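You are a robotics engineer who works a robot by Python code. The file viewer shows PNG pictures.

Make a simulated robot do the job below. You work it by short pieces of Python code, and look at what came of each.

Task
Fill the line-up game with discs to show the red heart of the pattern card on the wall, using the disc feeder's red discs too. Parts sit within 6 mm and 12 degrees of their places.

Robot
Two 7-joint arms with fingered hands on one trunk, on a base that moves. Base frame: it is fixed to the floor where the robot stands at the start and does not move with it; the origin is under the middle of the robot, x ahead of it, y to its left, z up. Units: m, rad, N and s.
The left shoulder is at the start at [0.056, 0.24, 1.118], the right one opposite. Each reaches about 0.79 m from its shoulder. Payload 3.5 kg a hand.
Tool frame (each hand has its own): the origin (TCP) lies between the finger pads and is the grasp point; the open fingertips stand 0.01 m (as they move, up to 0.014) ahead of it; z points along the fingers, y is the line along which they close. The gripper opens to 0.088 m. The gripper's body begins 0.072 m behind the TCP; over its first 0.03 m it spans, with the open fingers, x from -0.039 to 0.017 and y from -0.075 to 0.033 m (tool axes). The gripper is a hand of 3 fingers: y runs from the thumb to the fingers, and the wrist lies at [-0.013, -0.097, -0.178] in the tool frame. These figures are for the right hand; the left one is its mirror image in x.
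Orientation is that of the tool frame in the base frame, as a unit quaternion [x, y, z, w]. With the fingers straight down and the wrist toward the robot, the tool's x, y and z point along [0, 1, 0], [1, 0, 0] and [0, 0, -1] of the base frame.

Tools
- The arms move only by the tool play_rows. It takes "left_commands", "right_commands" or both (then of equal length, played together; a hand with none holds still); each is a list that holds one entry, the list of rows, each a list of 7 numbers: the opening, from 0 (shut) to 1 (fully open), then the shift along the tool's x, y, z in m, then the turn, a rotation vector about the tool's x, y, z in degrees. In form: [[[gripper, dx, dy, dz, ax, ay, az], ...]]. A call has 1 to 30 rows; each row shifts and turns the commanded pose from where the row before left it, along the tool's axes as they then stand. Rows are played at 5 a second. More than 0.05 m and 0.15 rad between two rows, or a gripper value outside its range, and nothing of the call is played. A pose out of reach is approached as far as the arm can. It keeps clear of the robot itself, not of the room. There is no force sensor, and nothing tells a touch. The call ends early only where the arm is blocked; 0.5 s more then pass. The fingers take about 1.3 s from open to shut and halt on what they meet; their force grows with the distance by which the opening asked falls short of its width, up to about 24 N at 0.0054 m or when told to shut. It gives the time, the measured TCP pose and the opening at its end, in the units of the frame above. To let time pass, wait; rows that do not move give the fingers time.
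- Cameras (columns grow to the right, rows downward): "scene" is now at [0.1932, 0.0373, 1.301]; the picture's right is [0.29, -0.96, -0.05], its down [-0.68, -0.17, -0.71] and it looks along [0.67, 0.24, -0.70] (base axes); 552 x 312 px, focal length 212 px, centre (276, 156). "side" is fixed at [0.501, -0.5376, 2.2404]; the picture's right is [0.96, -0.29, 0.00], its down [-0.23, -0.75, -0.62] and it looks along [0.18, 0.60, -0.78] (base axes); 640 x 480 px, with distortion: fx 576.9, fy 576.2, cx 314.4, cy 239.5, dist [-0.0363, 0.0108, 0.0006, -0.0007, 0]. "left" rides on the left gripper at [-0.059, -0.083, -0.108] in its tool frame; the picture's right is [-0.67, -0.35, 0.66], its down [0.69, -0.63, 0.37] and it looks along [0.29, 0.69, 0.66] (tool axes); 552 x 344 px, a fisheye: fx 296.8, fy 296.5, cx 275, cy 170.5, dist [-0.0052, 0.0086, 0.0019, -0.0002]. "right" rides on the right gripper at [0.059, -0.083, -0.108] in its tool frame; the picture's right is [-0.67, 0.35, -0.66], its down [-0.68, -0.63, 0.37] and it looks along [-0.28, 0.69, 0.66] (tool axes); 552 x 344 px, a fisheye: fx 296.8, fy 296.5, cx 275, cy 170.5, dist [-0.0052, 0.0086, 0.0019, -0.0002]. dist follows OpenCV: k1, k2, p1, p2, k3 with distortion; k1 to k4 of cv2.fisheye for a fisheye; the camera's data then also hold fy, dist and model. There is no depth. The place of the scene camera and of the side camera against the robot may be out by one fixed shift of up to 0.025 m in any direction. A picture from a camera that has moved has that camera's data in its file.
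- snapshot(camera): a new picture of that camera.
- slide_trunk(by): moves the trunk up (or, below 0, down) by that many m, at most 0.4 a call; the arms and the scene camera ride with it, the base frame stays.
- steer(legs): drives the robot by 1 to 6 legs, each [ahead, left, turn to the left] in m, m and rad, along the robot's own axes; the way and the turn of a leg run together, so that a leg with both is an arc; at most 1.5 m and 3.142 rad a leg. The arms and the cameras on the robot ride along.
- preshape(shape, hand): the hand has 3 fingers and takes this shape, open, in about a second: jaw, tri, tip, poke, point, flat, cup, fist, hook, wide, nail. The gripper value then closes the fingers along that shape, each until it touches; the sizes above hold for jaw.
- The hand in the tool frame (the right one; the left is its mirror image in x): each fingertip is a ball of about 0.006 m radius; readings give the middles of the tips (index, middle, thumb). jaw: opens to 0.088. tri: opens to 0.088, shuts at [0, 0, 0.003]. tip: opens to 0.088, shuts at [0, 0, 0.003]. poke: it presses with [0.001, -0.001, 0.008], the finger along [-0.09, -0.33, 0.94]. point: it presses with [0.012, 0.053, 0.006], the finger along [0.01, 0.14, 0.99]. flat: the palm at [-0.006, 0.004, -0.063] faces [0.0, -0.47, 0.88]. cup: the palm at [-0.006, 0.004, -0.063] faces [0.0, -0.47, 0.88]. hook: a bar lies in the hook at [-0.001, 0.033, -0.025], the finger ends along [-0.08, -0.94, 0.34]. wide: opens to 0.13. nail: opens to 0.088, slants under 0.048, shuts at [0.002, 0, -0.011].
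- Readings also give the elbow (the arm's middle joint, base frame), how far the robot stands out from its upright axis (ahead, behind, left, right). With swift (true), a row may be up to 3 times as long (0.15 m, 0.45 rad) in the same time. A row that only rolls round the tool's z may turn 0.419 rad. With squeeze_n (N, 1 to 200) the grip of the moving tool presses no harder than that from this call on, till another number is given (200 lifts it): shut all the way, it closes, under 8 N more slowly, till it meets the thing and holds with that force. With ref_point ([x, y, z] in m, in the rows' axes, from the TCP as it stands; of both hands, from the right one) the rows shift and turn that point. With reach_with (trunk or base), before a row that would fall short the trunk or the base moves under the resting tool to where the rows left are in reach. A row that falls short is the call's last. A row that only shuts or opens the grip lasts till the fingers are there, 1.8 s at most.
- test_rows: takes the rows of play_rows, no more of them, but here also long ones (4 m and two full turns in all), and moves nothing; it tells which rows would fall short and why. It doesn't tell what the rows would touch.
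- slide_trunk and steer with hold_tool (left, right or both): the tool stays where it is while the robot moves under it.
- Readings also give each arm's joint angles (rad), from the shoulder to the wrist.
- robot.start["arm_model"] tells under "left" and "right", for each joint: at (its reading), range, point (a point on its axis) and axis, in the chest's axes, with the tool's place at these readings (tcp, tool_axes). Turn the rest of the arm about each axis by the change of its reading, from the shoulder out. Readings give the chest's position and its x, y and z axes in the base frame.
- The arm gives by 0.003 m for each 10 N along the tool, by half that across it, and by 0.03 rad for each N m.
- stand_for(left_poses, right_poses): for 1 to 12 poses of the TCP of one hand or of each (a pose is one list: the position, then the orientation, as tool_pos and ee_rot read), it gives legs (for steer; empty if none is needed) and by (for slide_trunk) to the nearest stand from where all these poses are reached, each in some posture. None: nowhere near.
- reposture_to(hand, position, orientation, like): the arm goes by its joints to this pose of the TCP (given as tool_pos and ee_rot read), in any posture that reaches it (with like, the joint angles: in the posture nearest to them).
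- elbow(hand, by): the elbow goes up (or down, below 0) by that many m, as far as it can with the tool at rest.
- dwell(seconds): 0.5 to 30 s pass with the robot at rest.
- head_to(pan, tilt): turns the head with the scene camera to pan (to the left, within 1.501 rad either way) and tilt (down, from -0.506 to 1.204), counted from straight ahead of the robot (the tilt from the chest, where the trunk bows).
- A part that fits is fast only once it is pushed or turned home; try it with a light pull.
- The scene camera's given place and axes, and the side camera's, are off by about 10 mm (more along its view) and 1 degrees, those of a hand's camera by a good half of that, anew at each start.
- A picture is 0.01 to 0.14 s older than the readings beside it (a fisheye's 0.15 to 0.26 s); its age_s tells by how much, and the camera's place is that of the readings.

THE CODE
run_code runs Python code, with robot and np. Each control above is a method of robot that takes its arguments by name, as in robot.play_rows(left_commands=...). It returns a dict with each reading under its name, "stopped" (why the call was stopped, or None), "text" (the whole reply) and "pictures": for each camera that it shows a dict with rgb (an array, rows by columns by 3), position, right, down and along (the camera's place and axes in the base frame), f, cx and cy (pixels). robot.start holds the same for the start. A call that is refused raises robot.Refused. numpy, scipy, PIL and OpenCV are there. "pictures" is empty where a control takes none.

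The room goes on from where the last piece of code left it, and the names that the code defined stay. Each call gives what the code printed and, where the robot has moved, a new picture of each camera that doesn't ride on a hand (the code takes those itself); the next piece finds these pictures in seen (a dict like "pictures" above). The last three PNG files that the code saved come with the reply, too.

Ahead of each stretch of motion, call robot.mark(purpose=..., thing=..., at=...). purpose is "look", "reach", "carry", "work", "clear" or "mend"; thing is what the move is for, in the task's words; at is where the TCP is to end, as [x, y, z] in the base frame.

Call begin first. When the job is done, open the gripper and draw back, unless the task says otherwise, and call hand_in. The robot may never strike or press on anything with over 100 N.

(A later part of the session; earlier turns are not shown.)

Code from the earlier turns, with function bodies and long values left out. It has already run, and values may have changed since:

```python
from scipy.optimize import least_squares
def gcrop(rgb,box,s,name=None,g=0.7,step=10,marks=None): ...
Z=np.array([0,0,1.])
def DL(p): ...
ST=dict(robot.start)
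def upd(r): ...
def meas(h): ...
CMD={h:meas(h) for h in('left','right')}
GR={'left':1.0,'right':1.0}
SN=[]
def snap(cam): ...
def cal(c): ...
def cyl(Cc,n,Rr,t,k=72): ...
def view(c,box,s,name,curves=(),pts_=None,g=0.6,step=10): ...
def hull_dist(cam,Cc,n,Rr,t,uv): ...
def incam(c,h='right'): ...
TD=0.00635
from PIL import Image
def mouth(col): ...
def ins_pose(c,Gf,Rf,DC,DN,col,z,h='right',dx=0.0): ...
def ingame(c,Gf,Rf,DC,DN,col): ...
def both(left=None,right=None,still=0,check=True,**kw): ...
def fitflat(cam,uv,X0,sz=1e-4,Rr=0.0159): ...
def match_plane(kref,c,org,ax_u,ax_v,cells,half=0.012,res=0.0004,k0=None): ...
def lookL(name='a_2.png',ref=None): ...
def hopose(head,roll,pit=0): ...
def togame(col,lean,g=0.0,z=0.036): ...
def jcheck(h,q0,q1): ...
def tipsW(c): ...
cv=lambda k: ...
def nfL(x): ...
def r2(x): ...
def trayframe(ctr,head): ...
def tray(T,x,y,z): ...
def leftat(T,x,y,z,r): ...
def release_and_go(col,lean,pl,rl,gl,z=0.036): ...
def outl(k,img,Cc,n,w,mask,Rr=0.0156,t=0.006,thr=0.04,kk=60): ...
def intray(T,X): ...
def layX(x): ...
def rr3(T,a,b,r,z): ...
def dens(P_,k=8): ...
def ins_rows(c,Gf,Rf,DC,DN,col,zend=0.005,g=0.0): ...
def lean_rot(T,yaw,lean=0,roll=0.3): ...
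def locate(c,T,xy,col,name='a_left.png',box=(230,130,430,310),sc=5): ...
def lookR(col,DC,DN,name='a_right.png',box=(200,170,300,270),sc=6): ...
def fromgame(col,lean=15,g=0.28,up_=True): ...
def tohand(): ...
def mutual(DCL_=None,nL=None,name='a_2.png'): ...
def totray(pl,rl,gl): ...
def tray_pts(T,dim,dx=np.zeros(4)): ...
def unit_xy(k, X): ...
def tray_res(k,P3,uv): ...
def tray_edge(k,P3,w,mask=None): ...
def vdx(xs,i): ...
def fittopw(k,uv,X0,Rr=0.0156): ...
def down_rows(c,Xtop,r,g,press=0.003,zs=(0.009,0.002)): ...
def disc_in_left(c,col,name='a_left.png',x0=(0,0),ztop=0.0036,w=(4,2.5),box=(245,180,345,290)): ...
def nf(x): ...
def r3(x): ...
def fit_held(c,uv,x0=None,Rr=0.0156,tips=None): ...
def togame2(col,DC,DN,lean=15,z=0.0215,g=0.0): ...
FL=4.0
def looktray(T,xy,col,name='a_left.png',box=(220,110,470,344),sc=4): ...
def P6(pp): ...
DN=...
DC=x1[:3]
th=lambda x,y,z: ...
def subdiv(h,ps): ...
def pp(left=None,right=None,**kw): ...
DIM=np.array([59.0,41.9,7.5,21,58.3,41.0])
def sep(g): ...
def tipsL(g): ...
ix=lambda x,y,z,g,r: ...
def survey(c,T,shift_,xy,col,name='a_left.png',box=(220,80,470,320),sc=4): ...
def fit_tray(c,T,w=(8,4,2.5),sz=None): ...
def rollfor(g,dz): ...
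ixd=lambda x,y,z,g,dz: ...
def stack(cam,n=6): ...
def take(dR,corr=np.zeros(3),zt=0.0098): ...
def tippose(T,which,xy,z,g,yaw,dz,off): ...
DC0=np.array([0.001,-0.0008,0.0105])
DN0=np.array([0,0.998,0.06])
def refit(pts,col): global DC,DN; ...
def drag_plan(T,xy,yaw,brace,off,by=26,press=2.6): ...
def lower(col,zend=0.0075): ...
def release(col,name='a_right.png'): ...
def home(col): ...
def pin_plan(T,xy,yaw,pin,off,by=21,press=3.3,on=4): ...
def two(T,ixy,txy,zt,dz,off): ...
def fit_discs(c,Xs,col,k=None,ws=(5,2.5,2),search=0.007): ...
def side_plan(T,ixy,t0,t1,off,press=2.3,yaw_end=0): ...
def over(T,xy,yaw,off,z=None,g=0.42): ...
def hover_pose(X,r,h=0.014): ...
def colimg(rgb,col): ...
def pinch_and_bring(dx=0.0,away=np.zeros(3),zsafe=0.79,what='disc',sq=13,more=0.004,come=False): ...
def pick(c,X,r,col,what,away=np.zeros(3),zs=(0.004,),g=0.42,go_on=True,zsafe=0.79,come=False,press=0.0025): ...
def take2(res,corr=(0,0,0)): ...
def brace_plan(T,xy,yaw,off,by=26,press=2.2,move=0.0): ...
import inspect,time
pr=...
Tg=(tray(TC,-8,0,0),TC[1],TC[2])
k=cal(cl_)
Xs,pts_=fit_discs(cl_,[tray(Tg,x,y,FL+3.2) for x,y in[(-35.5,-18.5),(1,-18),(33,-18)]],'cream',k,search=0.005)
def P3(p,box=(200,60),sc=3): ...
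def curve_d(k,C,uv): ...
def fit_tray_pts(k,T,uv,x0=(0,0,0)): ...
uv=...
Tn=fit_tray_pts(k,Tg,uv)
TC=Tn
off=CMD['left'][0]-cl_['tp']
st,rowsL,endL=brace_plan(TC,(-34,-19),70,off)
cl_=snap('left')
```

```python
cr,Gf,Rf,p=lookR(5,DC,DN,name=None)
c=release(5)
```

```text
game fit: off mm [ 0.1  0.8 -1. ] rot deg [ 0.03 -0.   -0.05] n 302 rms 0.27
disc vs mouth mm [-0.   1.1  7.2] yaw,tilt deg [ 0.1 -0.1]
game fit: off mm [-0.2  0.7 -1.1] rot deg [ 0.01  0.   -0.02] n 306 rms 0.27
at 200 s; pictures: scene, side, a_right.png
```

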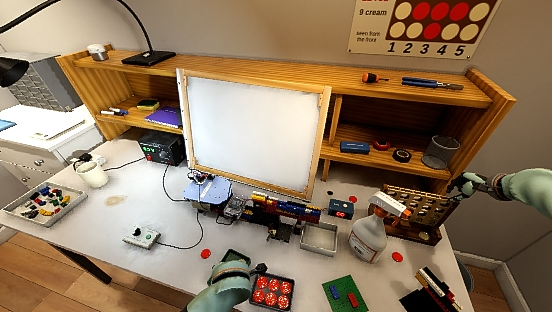

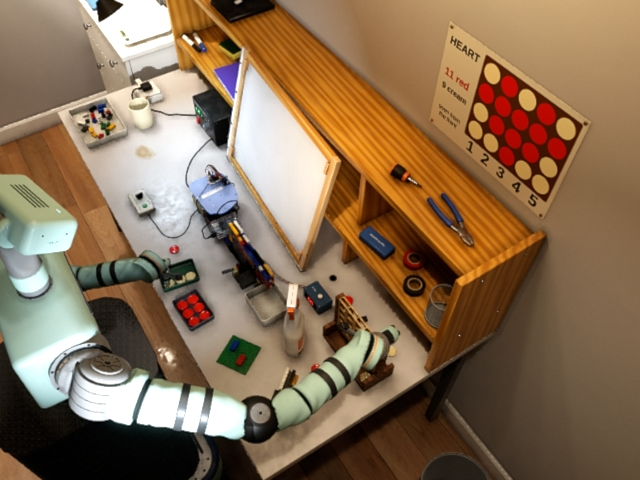

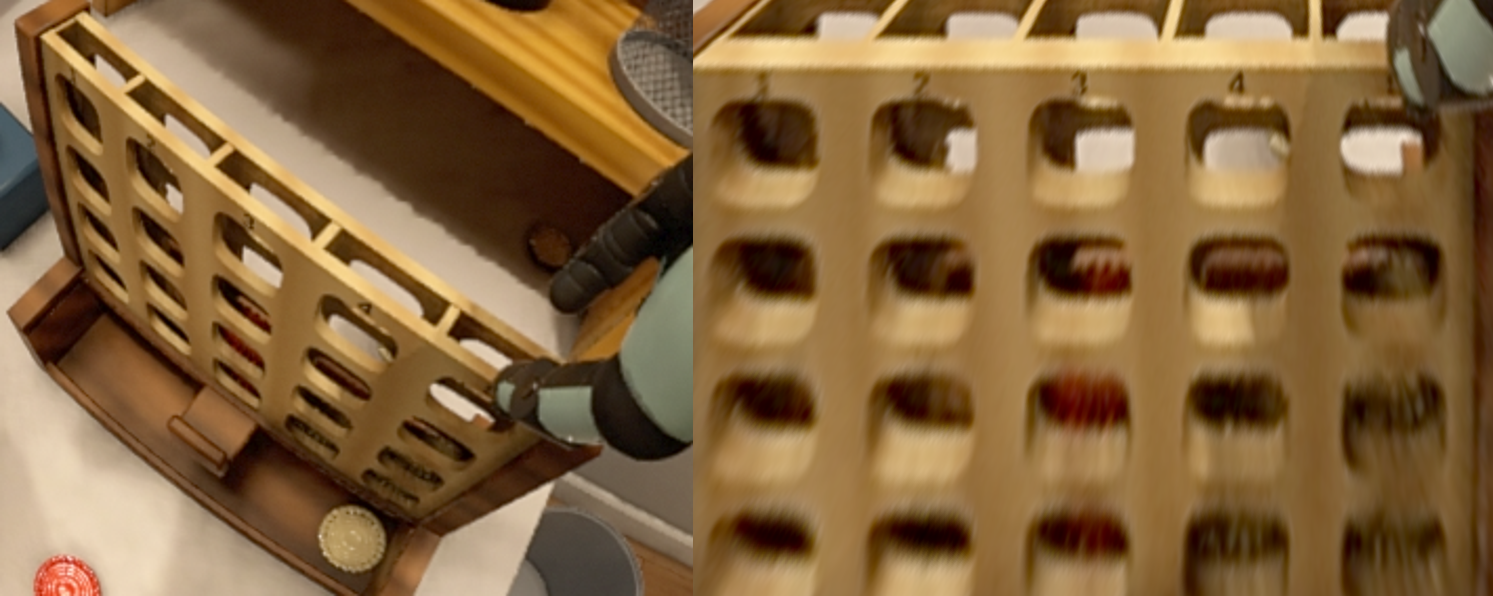

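```python
cl_=snap('left'); off=CMD['left'][0]-cl_['tp']
k=cal(cl_); Xs,pts_=fit_discs(cl_,[tray(TC,x,y,FL+3.2) for x,y in[(-34,-19),(2,-18.6),(34.3,-18.7)]],'cream',k,search=0.004); print(intray(TC,Xs),intray(TC,tipsW(cl_)[[0,2]]),off*1000)
view(k,(200,60,470,330),3,'a_left.png',curves=[cyl(X,Z,0.0157,TD)[0] for X in Xs]+[dens(rr3(TC,55.6,38.2,5,21)),dens(rr3(TC,59,41.9,7.5,20))],g=0.5)
```

```text
[[-35.  -19.1   7.2]
 [  1.1 -18.6   7.2]
 [ 32.9 -18.6   7.2]] [[-31.5 -13.7  24.7]
 [-39.2 -31.   27. ]] [-0.3289 -1.0891  1.2214]
at 200 s; pictures: a_left.png
```

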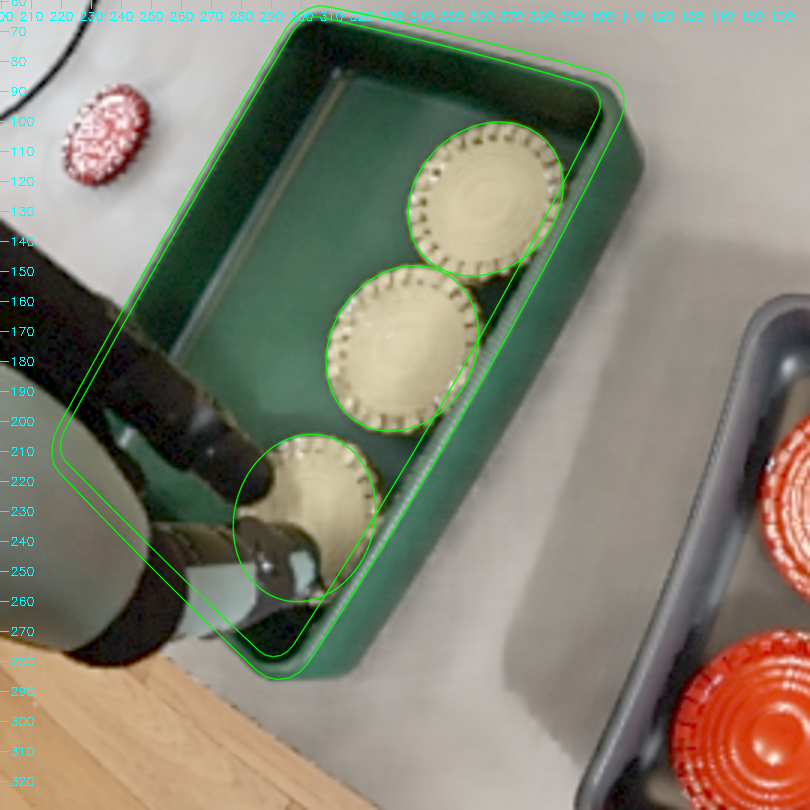

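```python
def snap(cam):
    if cam in('left','right'): time.sleep(0.25); robot.snapshot(camera=cam)   # the fisheye's picture lags: let it catch up
    r=robot.snapshot(camera=cam); upd(r); c=dict(r['pictures'][cam]); c['cam']=cam
    if cam in('left','right'): c['tp'],c['tr']=meas(cam); c['tips']=np.array(ST[cam+'_fingertips'])
    c['id']=len(SN); SN.append(c); return c
TC=(tray(TC,-1,0,0),TC[1],TC[2])
st,rowsL,endL=brace_plan(TC,(-34,-19),70,off)
hr=home(5); print(len(hr),len(rowsL))
robot.mark(purpose='work',thing='cream disc, drawn clear of the tray wall',at=[float(a) for a in rowsL[-1][0]])
pp(left=[st]*3+rowsL,right=hr,squeeze_n=10)
cl_=snap('left')
Tn,Xs=survey(cl_,TC,(0,0),[tuple(endL),(2,-18.6),(34,-18.7)],'cream')
```

```text
18 9
left n 18 t 204.7 dlz [0.5095 0.4441 0.7655] err mm [ 2.8  2.2 -1.3] deg [-0.09 -0.14  0.07] open 0.036 j [-0.08  0.34 -0.47  2.04  0.33 -2.15  2.25]
right n 18 t 204.7 dlz [0.5849 0.1824 0.8596] err mm [-0.2  0.5 -0.5] deg [-0.06 -0.05 -0.26] open 0.0231 j [ 0.65  0.77 -1.12  1.85  1.25 -0.65  2.65]
tray moved [[2.6, 0.6, 0.0]] -0.5 92
discs [[-27.6, -0.9], [2.7, -18.4], [34.7, -17.9]] [37, 47, 47] index, thumb [[-18.8, 24.7, 20.9], [-36.7, -22.0, 22.1]] tray at [0.5365 0.4383 0.7403] 6.3
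at 205 s; pictures: scene, side, a_left.png
```

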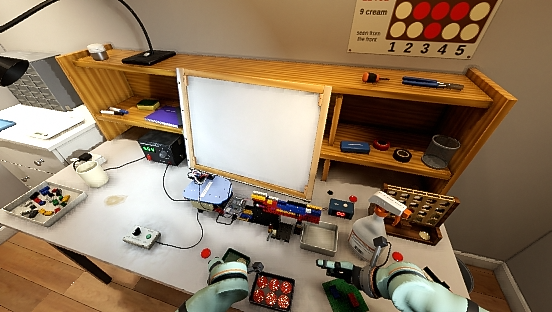

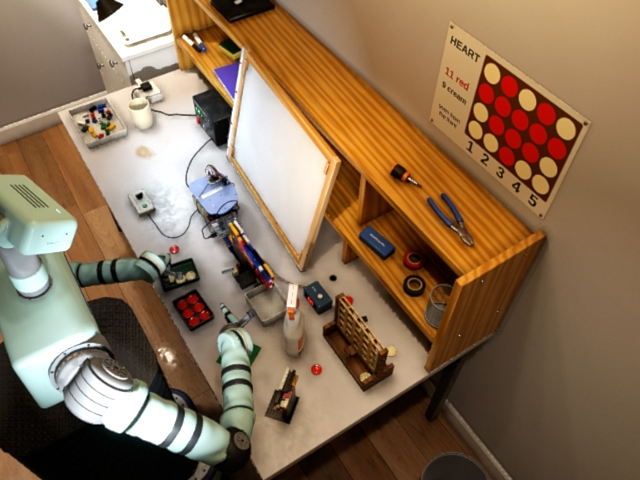

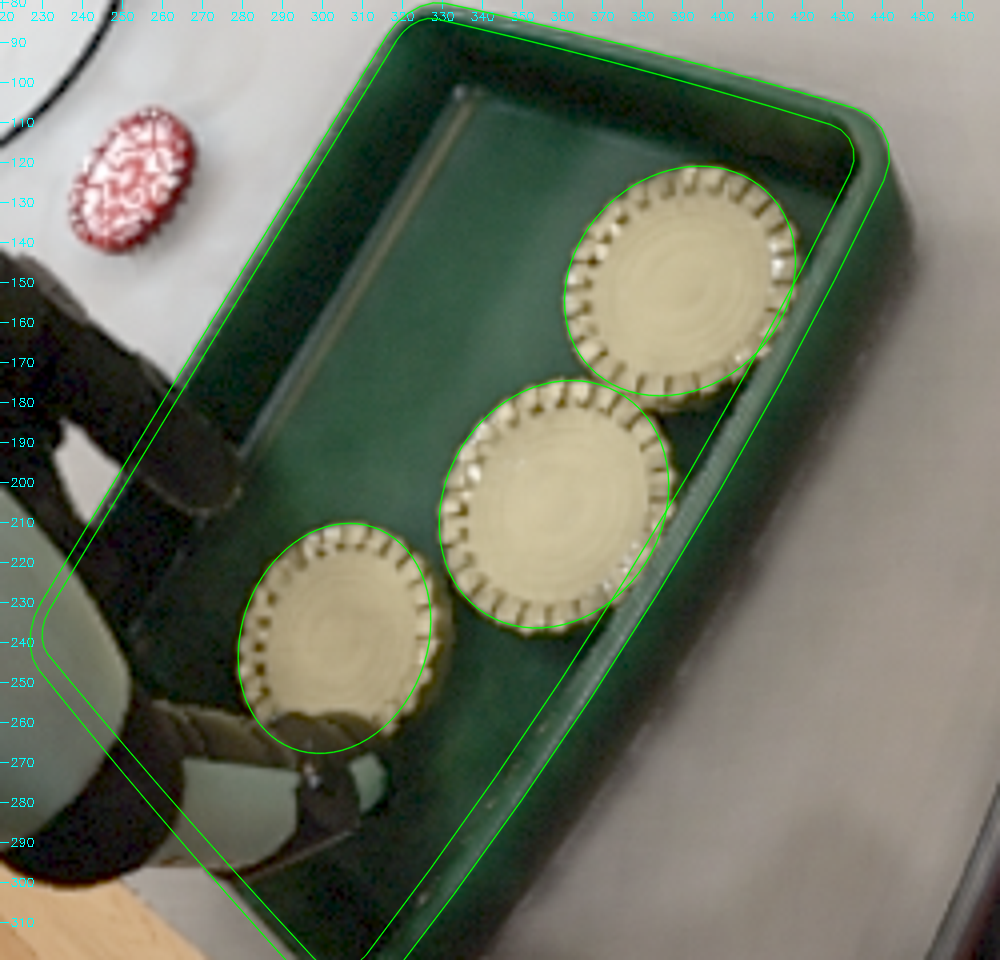

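```python
TC=Tn
res=pick(cl_,Xs[0]+0.0005*TC[1],lean_rot(TC,70,0),'cream','cream disc',zs=(0.003,))
```

```text
left n 3 t 205.4 dlz [0.5098 0.4418 0.7542] err mm [3.1 2.2 1.2] deg [-0.31 -0.11 -0.18] open 0.0364 j [-0.06  0.36 -0.5   2.    0.32 -2.12  2.28]
disc in left tool [ 0.6 -0.8] 35 tips [[-0.5, 24.8, 4.2], [0.7, -25.2, 3.1]]
blocked mm 2.4
left n 15 t 209.7 dlz [0.586  0.1924 0.864 ] err mm [ 3.3  1.2 -2.8] deg [ 0.15 -0.03  0.02] open 0.022 j [ 0.49  0.38 -1.06  2.05  0.28 -1.78  1.79]
at the pinch: opening 0.0265 held up mm 5.5
disc in right tool [1.7 2.3 9.4] left open 0.022 left tips [[0.0002, 0.0165, 0.0029], [0.0005, -0.0187, 0.0025]]
at 210 s; pictures: scene, side, a_left.png, a_2.png
```

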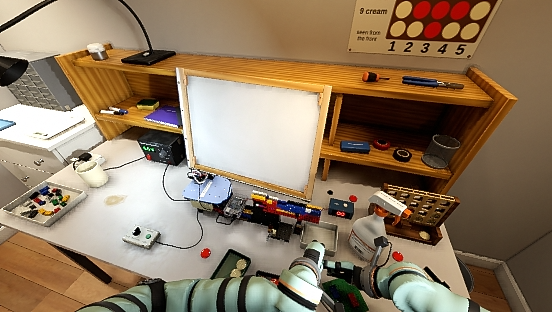

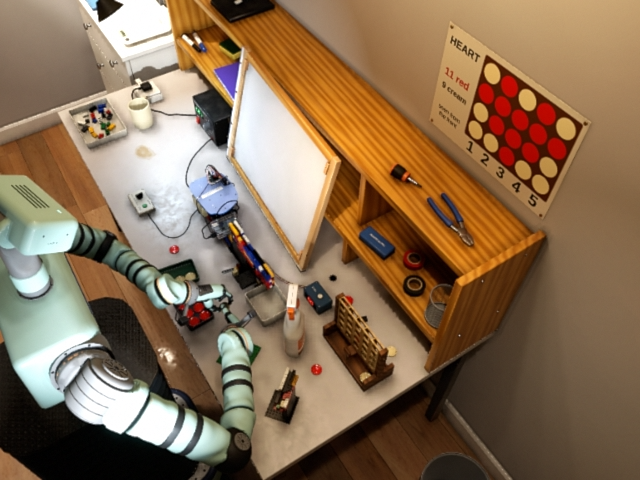

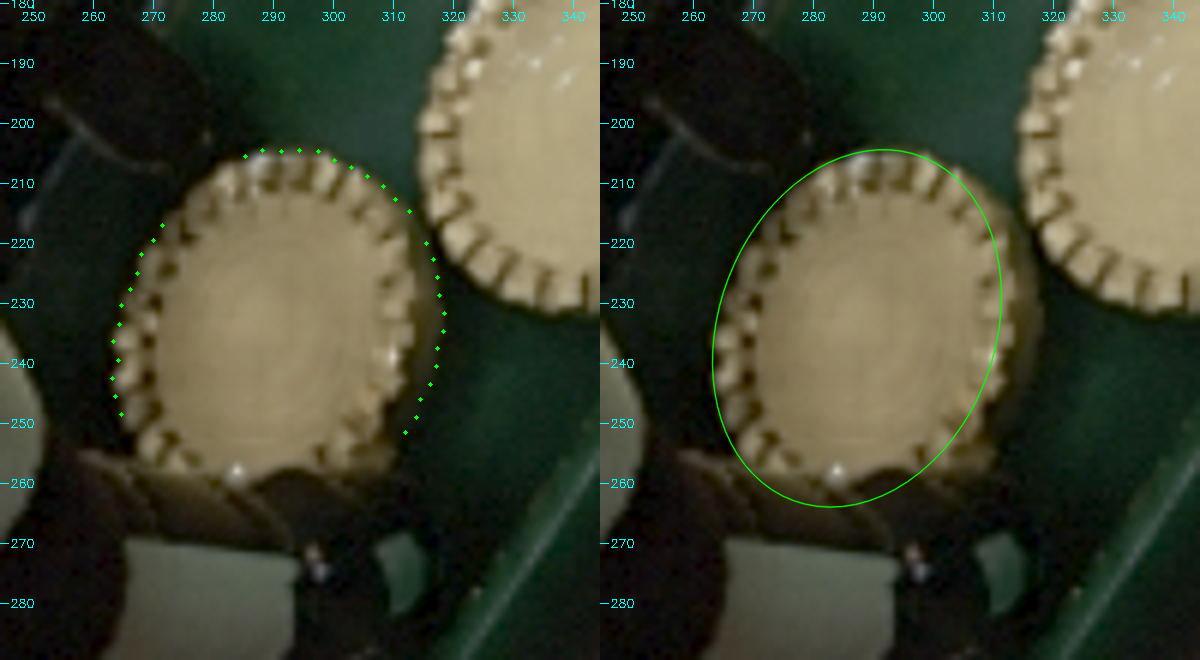

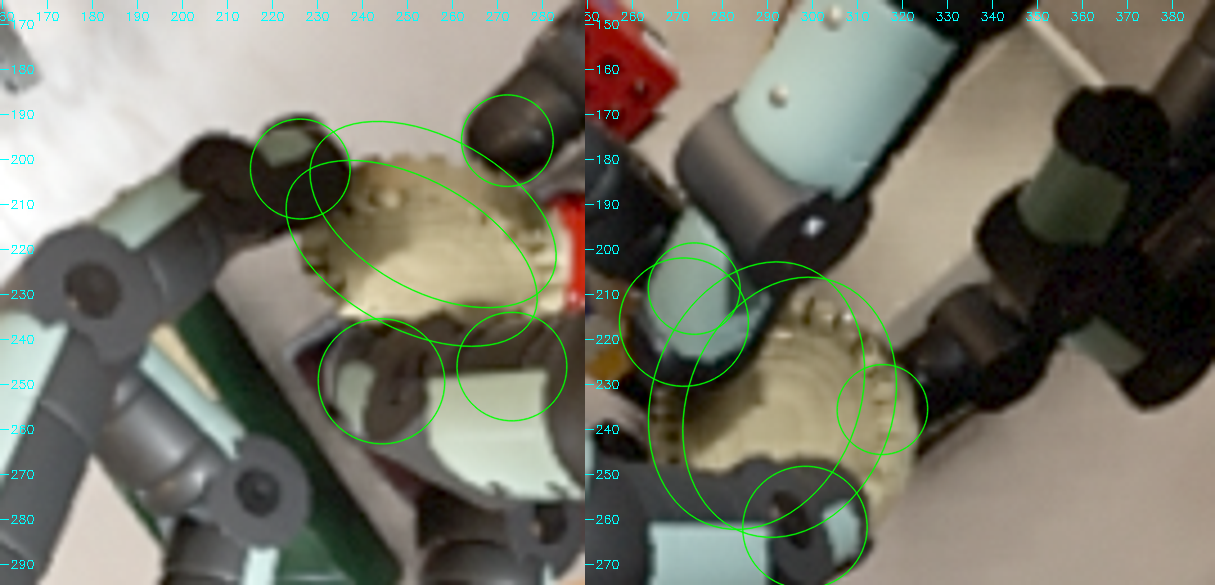

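```python
a,b=res[0],res[1]
Image.fromarray(np.hstack([gcrop(a['rgb'],(205,175,305,275),8,None,g=0.6),gcrop(b['rgb'],(245,190,345,290),8,None,g=0.6)])).save('a_2.png')
print(ST['left_opening'],ST['left_fingertips'],ST['right_fingertips'])
```

```text
0.022 [[0.0002, 0.0165, 0.0029], [0.0069, -0.0023, -0.0432], [0.0005, -0.0187, 0.0025]] [[0.0001, 0.0181, 0.0041], [-0.0071, -0.0026, -0.04], [0.0006, -0.0191, 0.003]]
at 210 s; pictures: a_2.png
```

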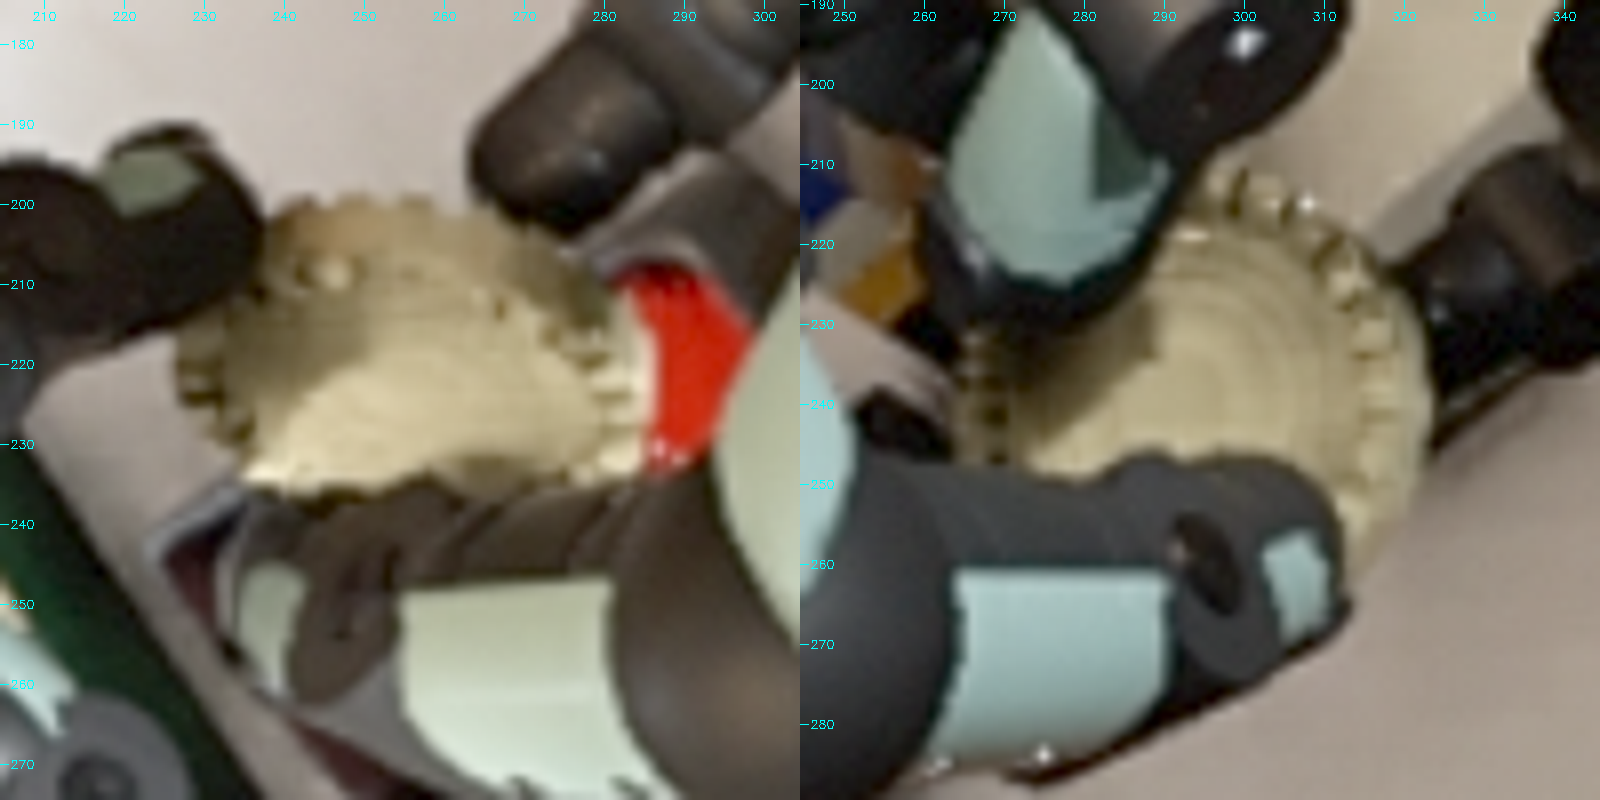

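```python
uR=np.array([(178,345),(180,390),(200,420),(225,450),(275,215),(310,200),(370,197),(420,200),(480,210),(540,240),(590,270),(630,305),(655,350),(652,410),(642,460)])/8+np.array([205,175])-0.5
uL=(np.array([(1220,170),(1280,185),(1330,210),(1385,265),(1420,330),(1433,400),(1425,470),(1395,540),(1360,580),(950,360),(950,420),(965,455)])-[800,0])/8+np.array([245,190])-0.5
def fit2(a,b,uR,uL,x0=(0,0,0.0098,0,0),sd=0.002):
    kR=cal(a); kL=cal(b)
    def f(x):
        C=a['tp']+a['tr'].apply(x[:3]); n=a['tr'].apply(nf(x))
        return np.r_[hull_dist(kR,C,n,0.0156,0.0062,uR)/0.5,hull_dist(kL,C+x[5:8],n,0.0156,0.0062,uL)/0.5,x[5:8]/sd,x[3:5]/0.5]
    so=least_squares(f,np.r_[x0,0,0,0],x_scale=[.001]*3+[.03,.03]+[.001]*3,loss='soft_l1'); x=so.x
    C=a['tp']+a['tr'].apply(x[:3]); n=a['tr'].apply(nf(x))
    print('in right tool',(x[:3]*1000).round(1),nf(x).round(2),'hand offset',(x[5:]*1000).round(1),'in left tool',(b['tr'].inv().apply(C+x[5:8]-b['tp'])*1000).round(1),b['tr'].inv().apply(n).round(2),(so.fun*0.5).round(1))
    Image.fromarray(np.hstack([view(kR,(205,175,305,275),7,None,curves=list(cyl(C,n,0.0156,0.0062)),g=0.6),view(kL,(245,190,345,290),7,None,curves=list(cyl(C+x[5:8],n,0.0156,0.0062)),g=0.6)])).save('a_2.png')
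    return x
x=fit2(a,b,uR,uL)
```

```text
in right tool [-2.3  3.4 11.2] [0.21 0.98 0.07] hand offset [-0.3 -0.9  0.4] in left tool [ 0.9 -4.3  7.4] [0.07 0.21 0.98] [ 0.1  0.  -0.3  0.1 -0.7  0.1  0.   0.2  0.6 -0.2 -0.3 -0.1 -0.   0.1 -0.1 -0.3  0.1 -0.  -0.2  0.1  0.3  0.3  0.1 -0.5  1.2  0.3 -1.3 -0.1 -0.2  0.1  0.2
  0.1]
at 210 s; pictures: a_2.png
```

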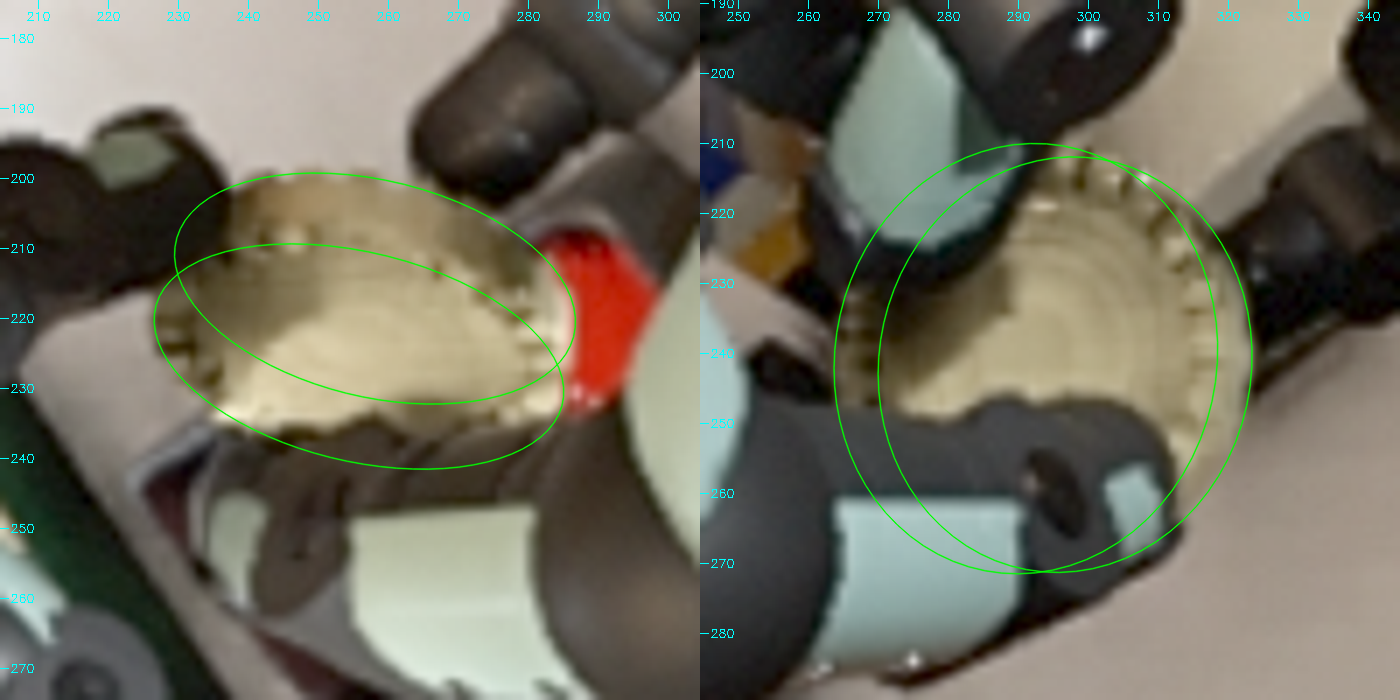

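```python
ok=take(np.array([-0.0018,0.0018,0.0112])); print(ok)
res=mutual(np.array([0,0,0.0068]))
```

```text
right open 0.0011 [[0.0003, 0.0069, 0.0035], [0.0002, -0.008, 0.0019]] left open 0.022
True
disc in right tool [3.5 0.1 8. ] left open 0.0373 left tips [[-0.0006, 0.0235, 0.0029], [0.0007, -0.0272, 0.003]]
at 213 s; pictures: scene, side, a_2.png
```

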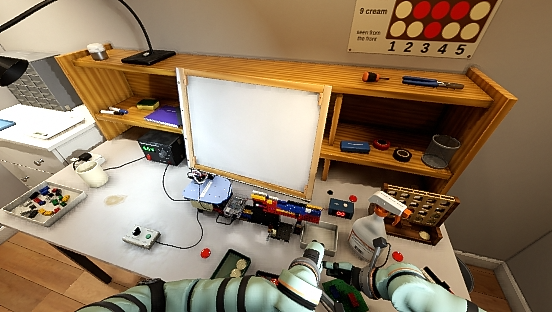

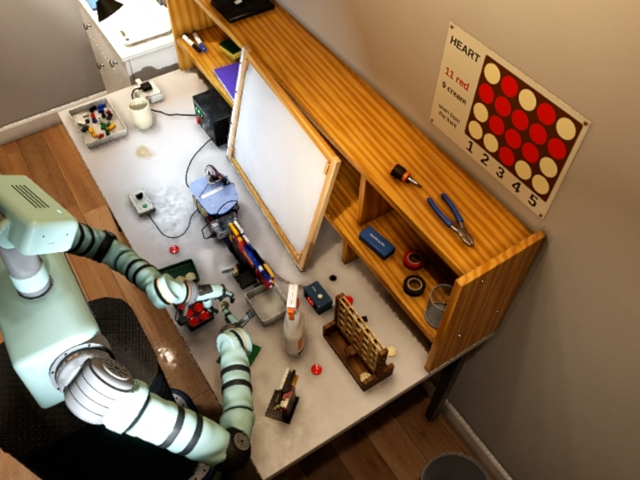

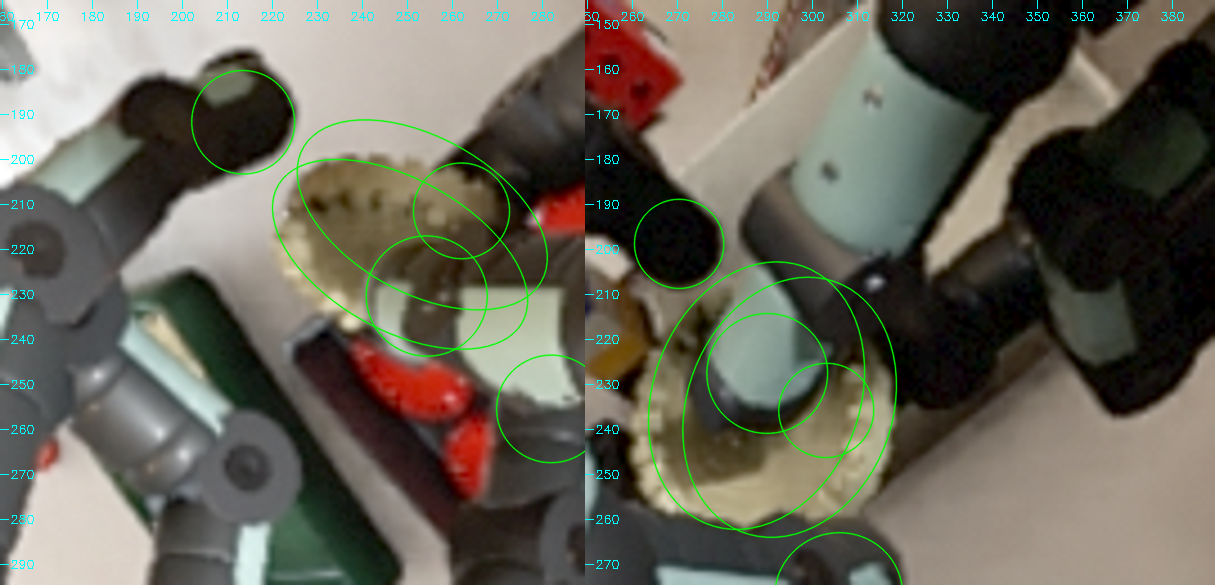

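```python
off=np.array([-0.001,-0.001,0.001])
st,rowsL,endL=brace_plan(TC,(2.7,-18.4),84,off); print(endL)
st=(st[0]+0.003*Z,st[1],st[2])
robot.mark(purpose='carry',thing='cream disc to column 1',at=[float(a) for a in mouth(1)+0.03*Z])
both(left=totray(*st), right=togame2(1,DC0,DN0,z=0.0225), still=2)
cr,Gf,Rf,p=lookR(1,DC0,DN0)
cl_=snap('left')
Tn,Xs=survey(cl_,TC,(0,0),[(2.7,-18.4),(34.7,-17.9)],'cream',box=(190,110,440,350))
```

```text
[4.8951 2.485 ]
left n 19 t 217.4 dlz [0.5335 0.419  0.7738] err mm [-1.   2.7 -0.1] deg [-0.24 -0.22 -0.06] open 0.0069 j [ 0.01  0.07 -0.3   1.93  0.34 -2.32  2.33]
right n 19 t 217.4 dlz [ 0.8581 -0.0121  0.9562] err mm [2.  0.6 0.3] deg [ 0.26 -0.07 -0.12] open 0.0023 j [ 1.19  0.82 -1.09  1.2   1.32 -0.9   1.06]
game fit: off mm [-0.9  1.  -1.7] rot deg [-0.02  0.    0.03] n 282 rms 0.3
disc vs mouth mm [ 2.4 -0.5 24.5] yaw,tilt deg [ 0.1 -0.2]
tray moved [[-2.3, -1.9, 0.0]] 0.7 97
discs [[0.9, -16.8], [34.6, -18.2]] [27, 48] index, thumb [[3.9, -9.0, 30.2], [0.9, -27.7, 32.3]] tray at [0.534  0.4367 0.7403] 6.9
at 217 s; pictures: scene, side, a_right.png, a_left.png
```

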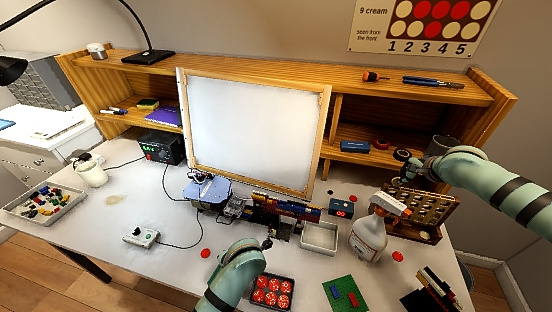

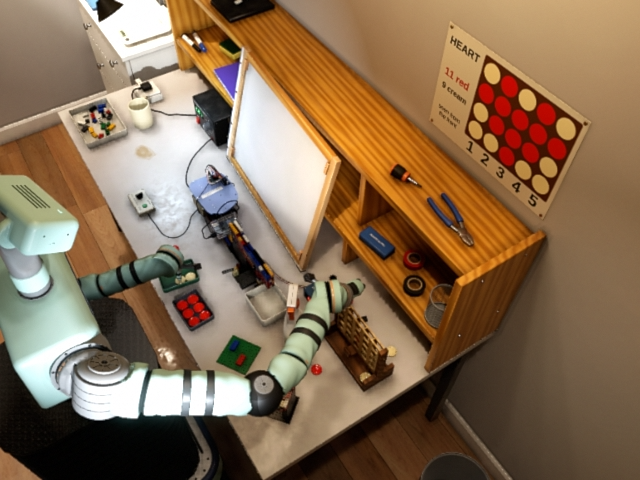

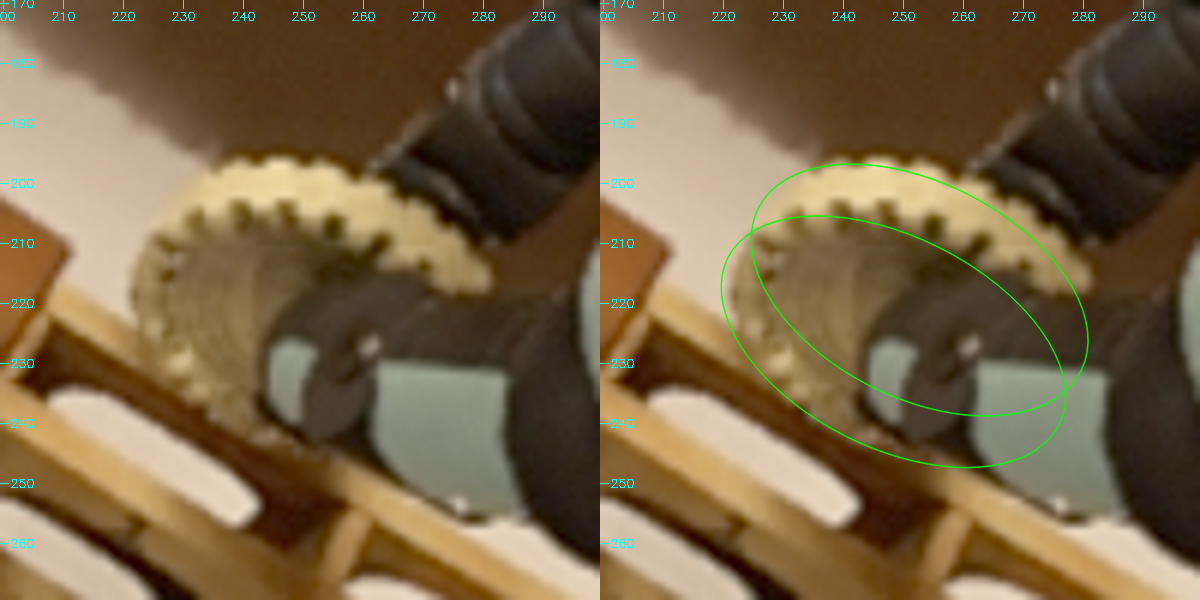

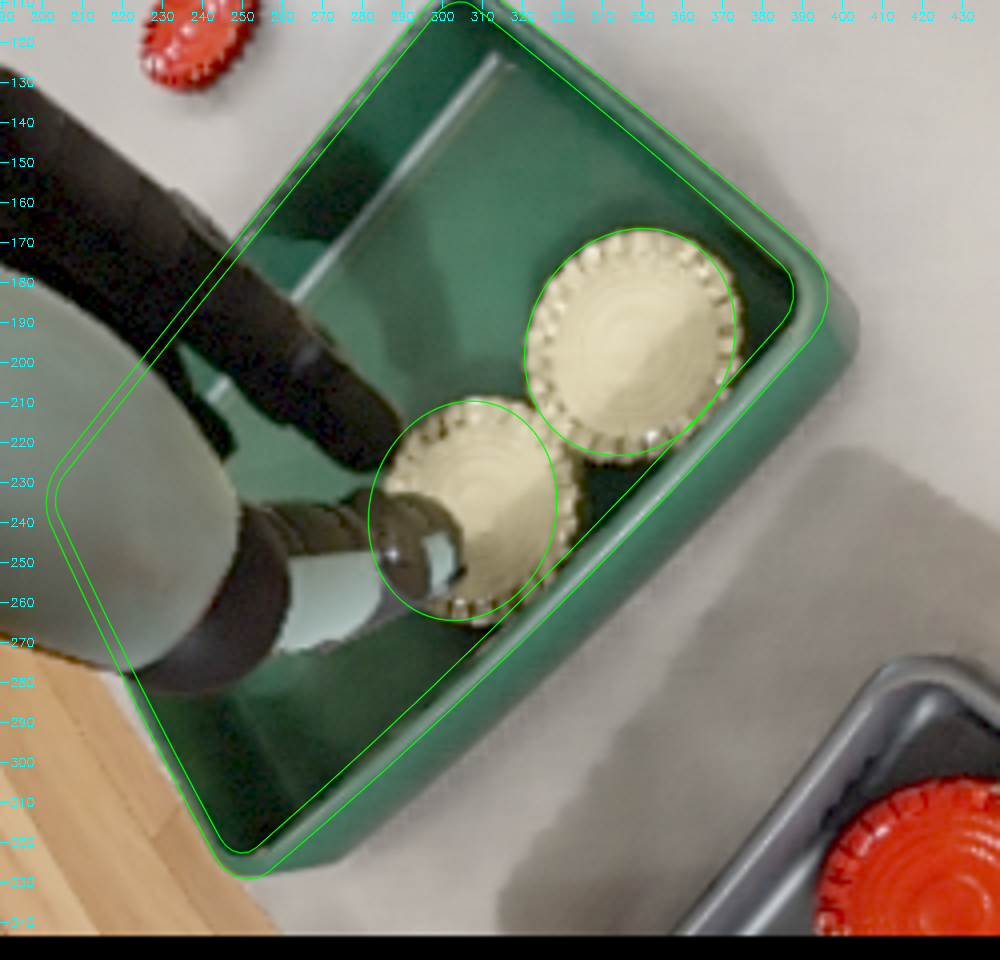

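```python
TC=Tn; off=CMD['left'][0]-cl_['tp']
st,rowsL,endL=brace_plan(TC,(2.7,-18.4),84,off)
pr=refit([(235,165),(200,185),(160,222),(137,260),(132,300),(142,350),(170,395),(215,432),(280,155),(325,160),(370,177),(420,205),(460,237),(490,272)],1)
pp(left=[st],right=pr)
cr,Gf,Rf,p=lookR(1,DC,DN)
```

```text
[ 0.7 -1.6  8.4] [-0.036  0.983  0.181] [-0.2 -0.8  0.3  0.5 -0.3  0.   0.3 -0.1  0.4  0.3 -0.2 -0.4 -0.1  0.6]
disc vs mouth mm [ 1.5 -1.3 26.4] yaw,tilt deg [-0.  -7.5]
left n 1 t 218.2 dlz [0.533  0.4157 0.7701] err mm [-1.5  3.1  0.2] deg [-0.35 -0.06  0.14] open 0.0069 j [ 0.01  0.06 -0.3   1.92  0.33 -2.31  2.34]
right n 1 t 218.2 dlz [ 0.8556 -0.0113  0.9484] err mm [2.  0.1 0.3] deg [-0.2   0.03  0.05] open 0.0023 j [ 1.12  0.86 -1.1   1.32  1.03 -0.77  1.23]
game fit: off mm [-0.5  1.5 -1.5] rot deg [ 0.27 -0.   -0.12] n 256 rms 0.34
disc vs mouth mm [-0.5 -0.8 18. ] yaw,tilt deg [-0.1  0.4]
at 218 s; pictures: scene, side, a_right.png
```

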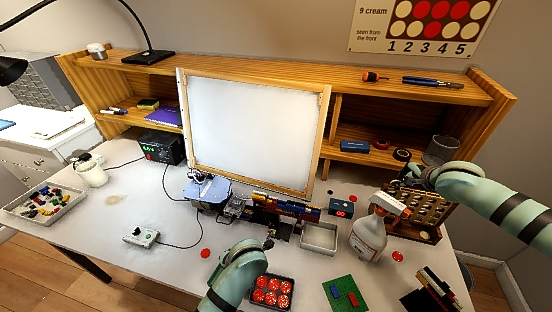

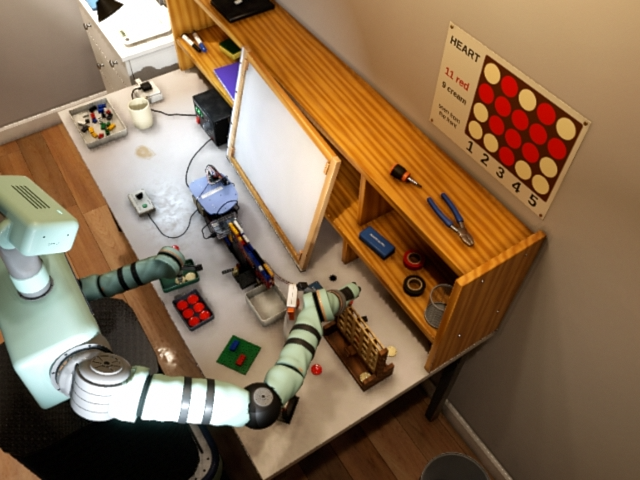

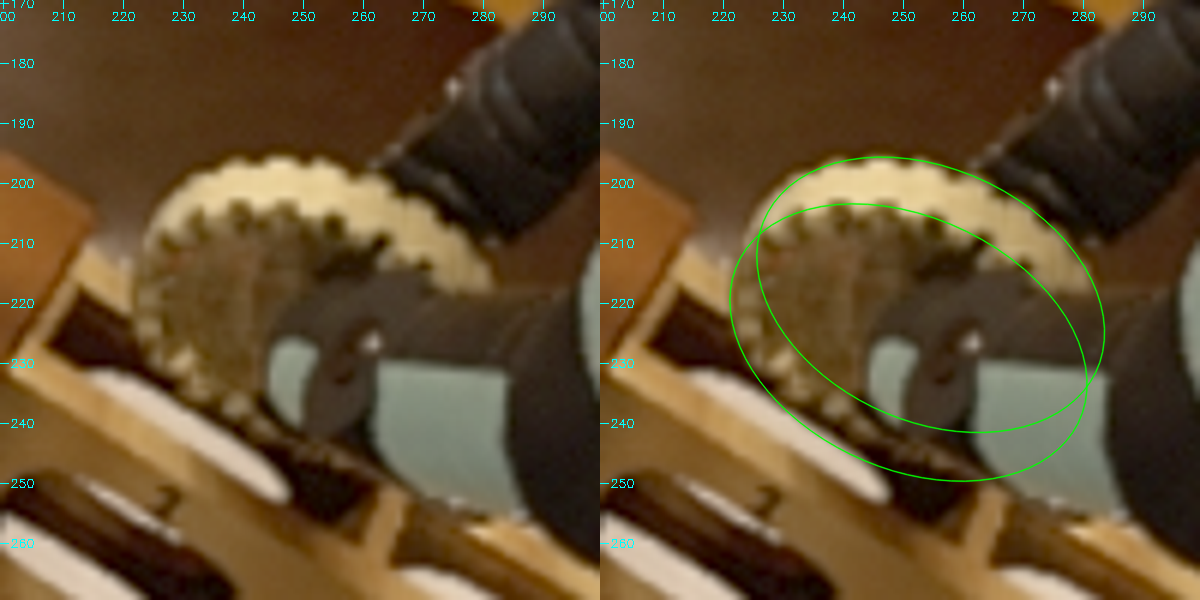

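```python
tc=incam(cr)
Image.fromarray(np.hstack([view(tc,(210,185,290,265),9,None,g=0.45),view(tc,(210,185,290,265),9,None,curves=list(cyl(DC,DN,0.0157,0.0062)),g=0.45)])).save('a_right.png'); print(cr['tips'])
```

```text
[[ 0.0012  0.0072  0.0036]
 [-0.0066 -0.0023 -0.0503]
 [ 0.0008 -0.0078  0.002 ]]
at 218 s; pictures: a_right.png
```

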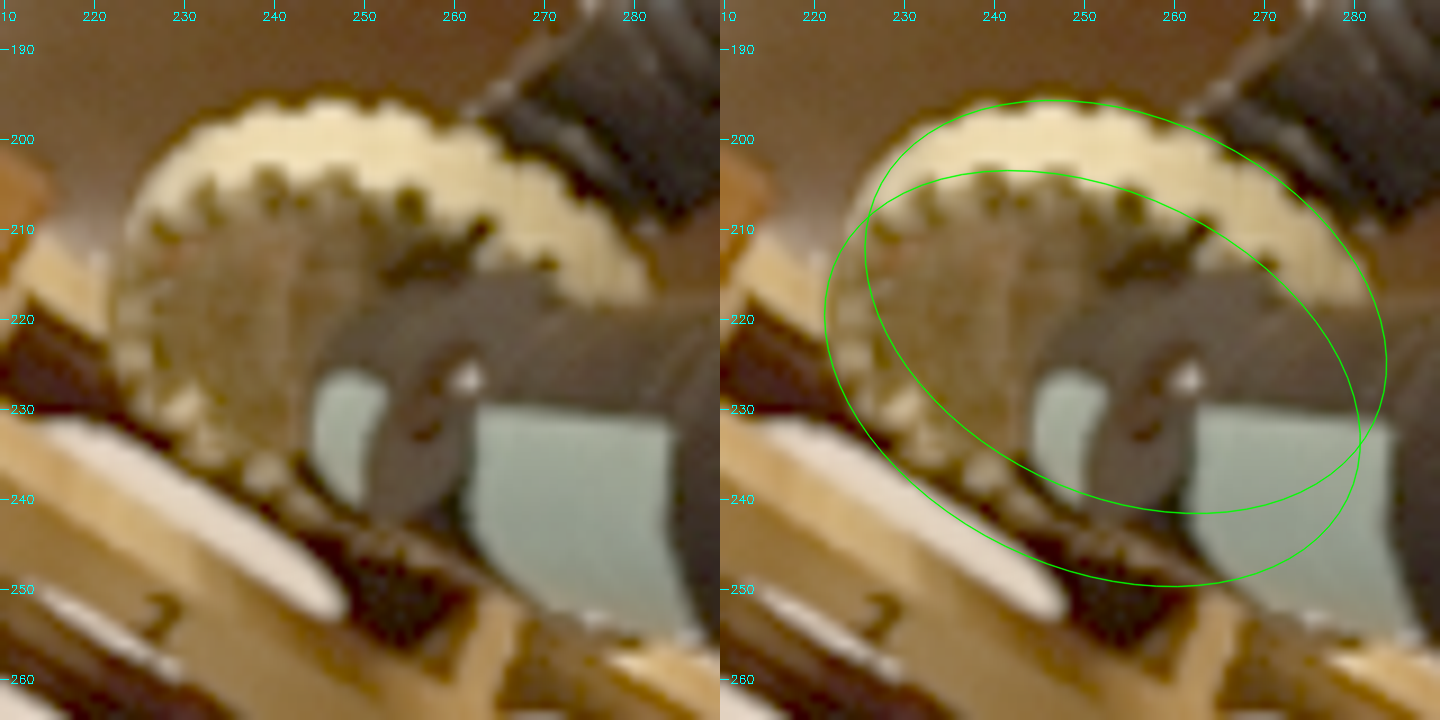

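```python
uv=np.array([(125,230),(112,300),(115,360),(140,415),(195,470),(250,502),(310,530),(160,165),(200,132),(270,102),(330,97),(400,103),(490,130),(550,168),(605,215),(648,280)])/9+np.array([210,185])-0.5
x1,DN,e=fit_held(cr,uv); DC=x1[:3]; print((DC*1000).round(1),DN.round(3),e); ingame(cr,Gf,Rf,DC,DN,1)
pp(right=lower(1,0.0065))
cr,Gf,Rf,p=lookR(1,DC,DN)
```

```text
[ 1.1 -0.7  8.6] [0.04  0.986 0.164] [ 0.2 -0.9 -0.1  0.4  0.3 -0.2 -0.2  0.2 -0.2  0.  -0.1  0.1  0.3 -0.1 -0.1 -0.1]
disc vs mouth mm [ 0.4 -0.4 18.1] yaw,tilt deg [3.8 2.5]
right n 3 t 219.2 dlz [ 0.8538 -0.0112  0.9372] err mm [ 0.5 -0.3  0.6] deg [0.15 0.04 0.11] open 0.0 j [ 1.12  0.83 -1.1   1.3   1.03 -0.85  1.31]
game fit: off mm [ 0.2 -0.5 -2.3] rot deg [ 0.04 -0.   -0.03] n 228 rms 0.33
disc vs mouth mm [-2.1  1.6  7.9] yaw,tilt deg [-0.1 -0.4]
at 219 s; pictures: scene, side, a_right.png
```

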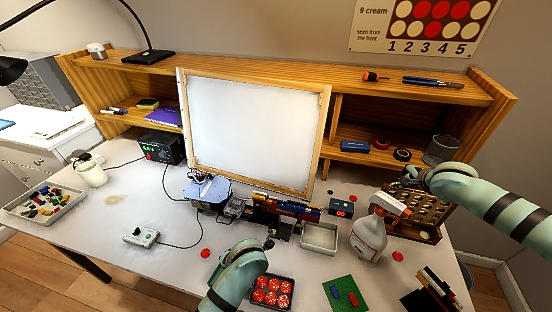

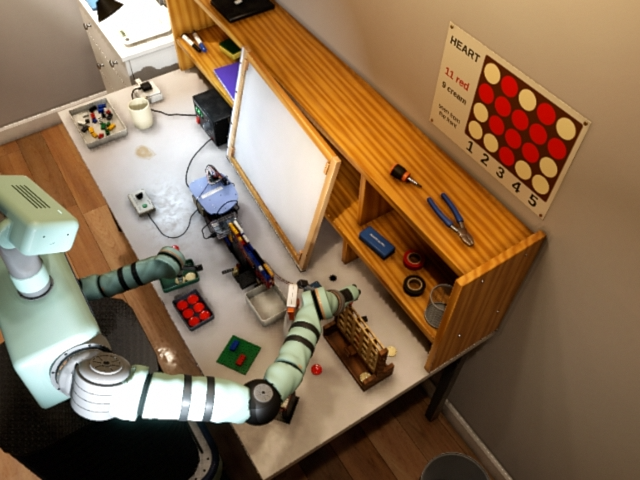

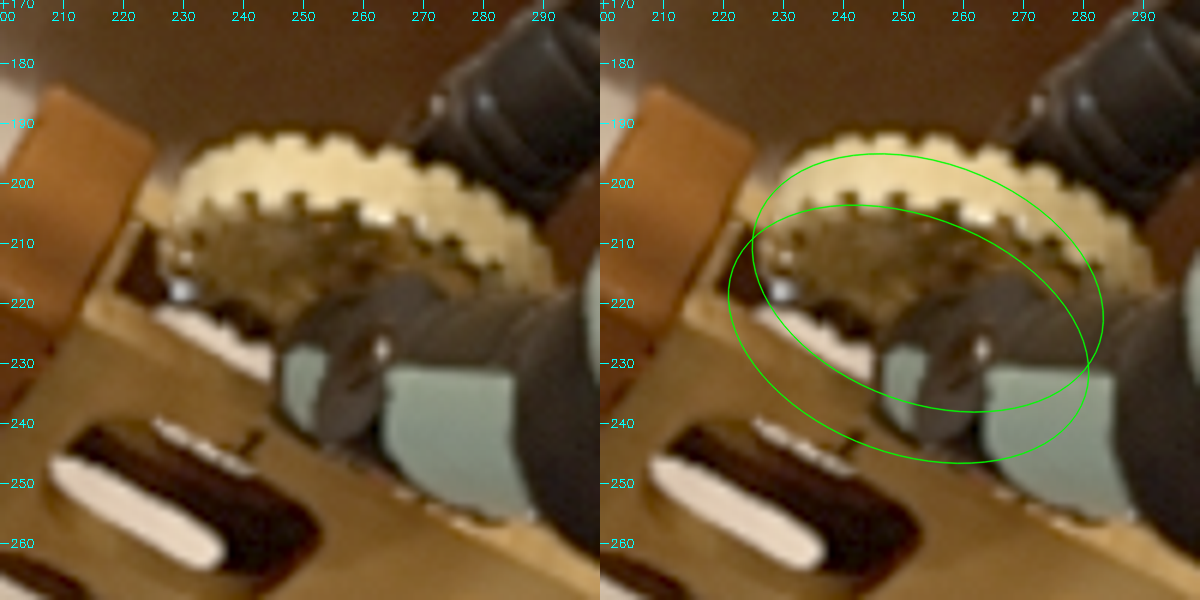

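```python
print(cr['tips'])
Image.fromarray(np.hstack([view(tc:=incam(cr),(210,180,300,260),9,None,g=0.5),view(cal(cr),(210,180,300,260),9,None,g=0.5)])).save('a_right.png')
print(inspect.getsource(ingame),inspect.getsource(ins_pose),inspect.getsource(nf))
```

```text
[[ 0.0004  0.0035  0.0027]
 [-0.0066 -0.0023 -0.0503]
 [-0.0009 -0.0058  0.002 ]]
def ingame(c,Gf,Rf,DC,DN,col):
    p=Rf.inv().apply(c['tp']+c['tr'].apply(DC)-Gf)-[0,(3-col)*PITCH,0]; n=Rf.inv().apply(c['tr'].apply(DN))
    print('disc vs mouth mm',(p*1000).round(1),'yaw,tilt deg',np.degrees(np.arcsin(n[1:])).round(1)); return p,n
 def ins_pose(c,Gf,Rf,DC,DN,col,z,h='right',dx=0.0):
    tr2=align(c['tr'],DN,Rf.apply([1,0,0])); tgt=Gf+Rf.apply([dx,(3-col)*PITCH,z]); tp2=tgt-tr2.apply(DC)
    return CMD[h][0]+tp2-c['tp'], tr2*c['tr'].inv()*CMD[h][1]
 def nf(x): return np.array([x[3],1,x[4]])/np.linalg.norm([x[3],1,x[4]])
at 219 s; pictures: a_right.png
```

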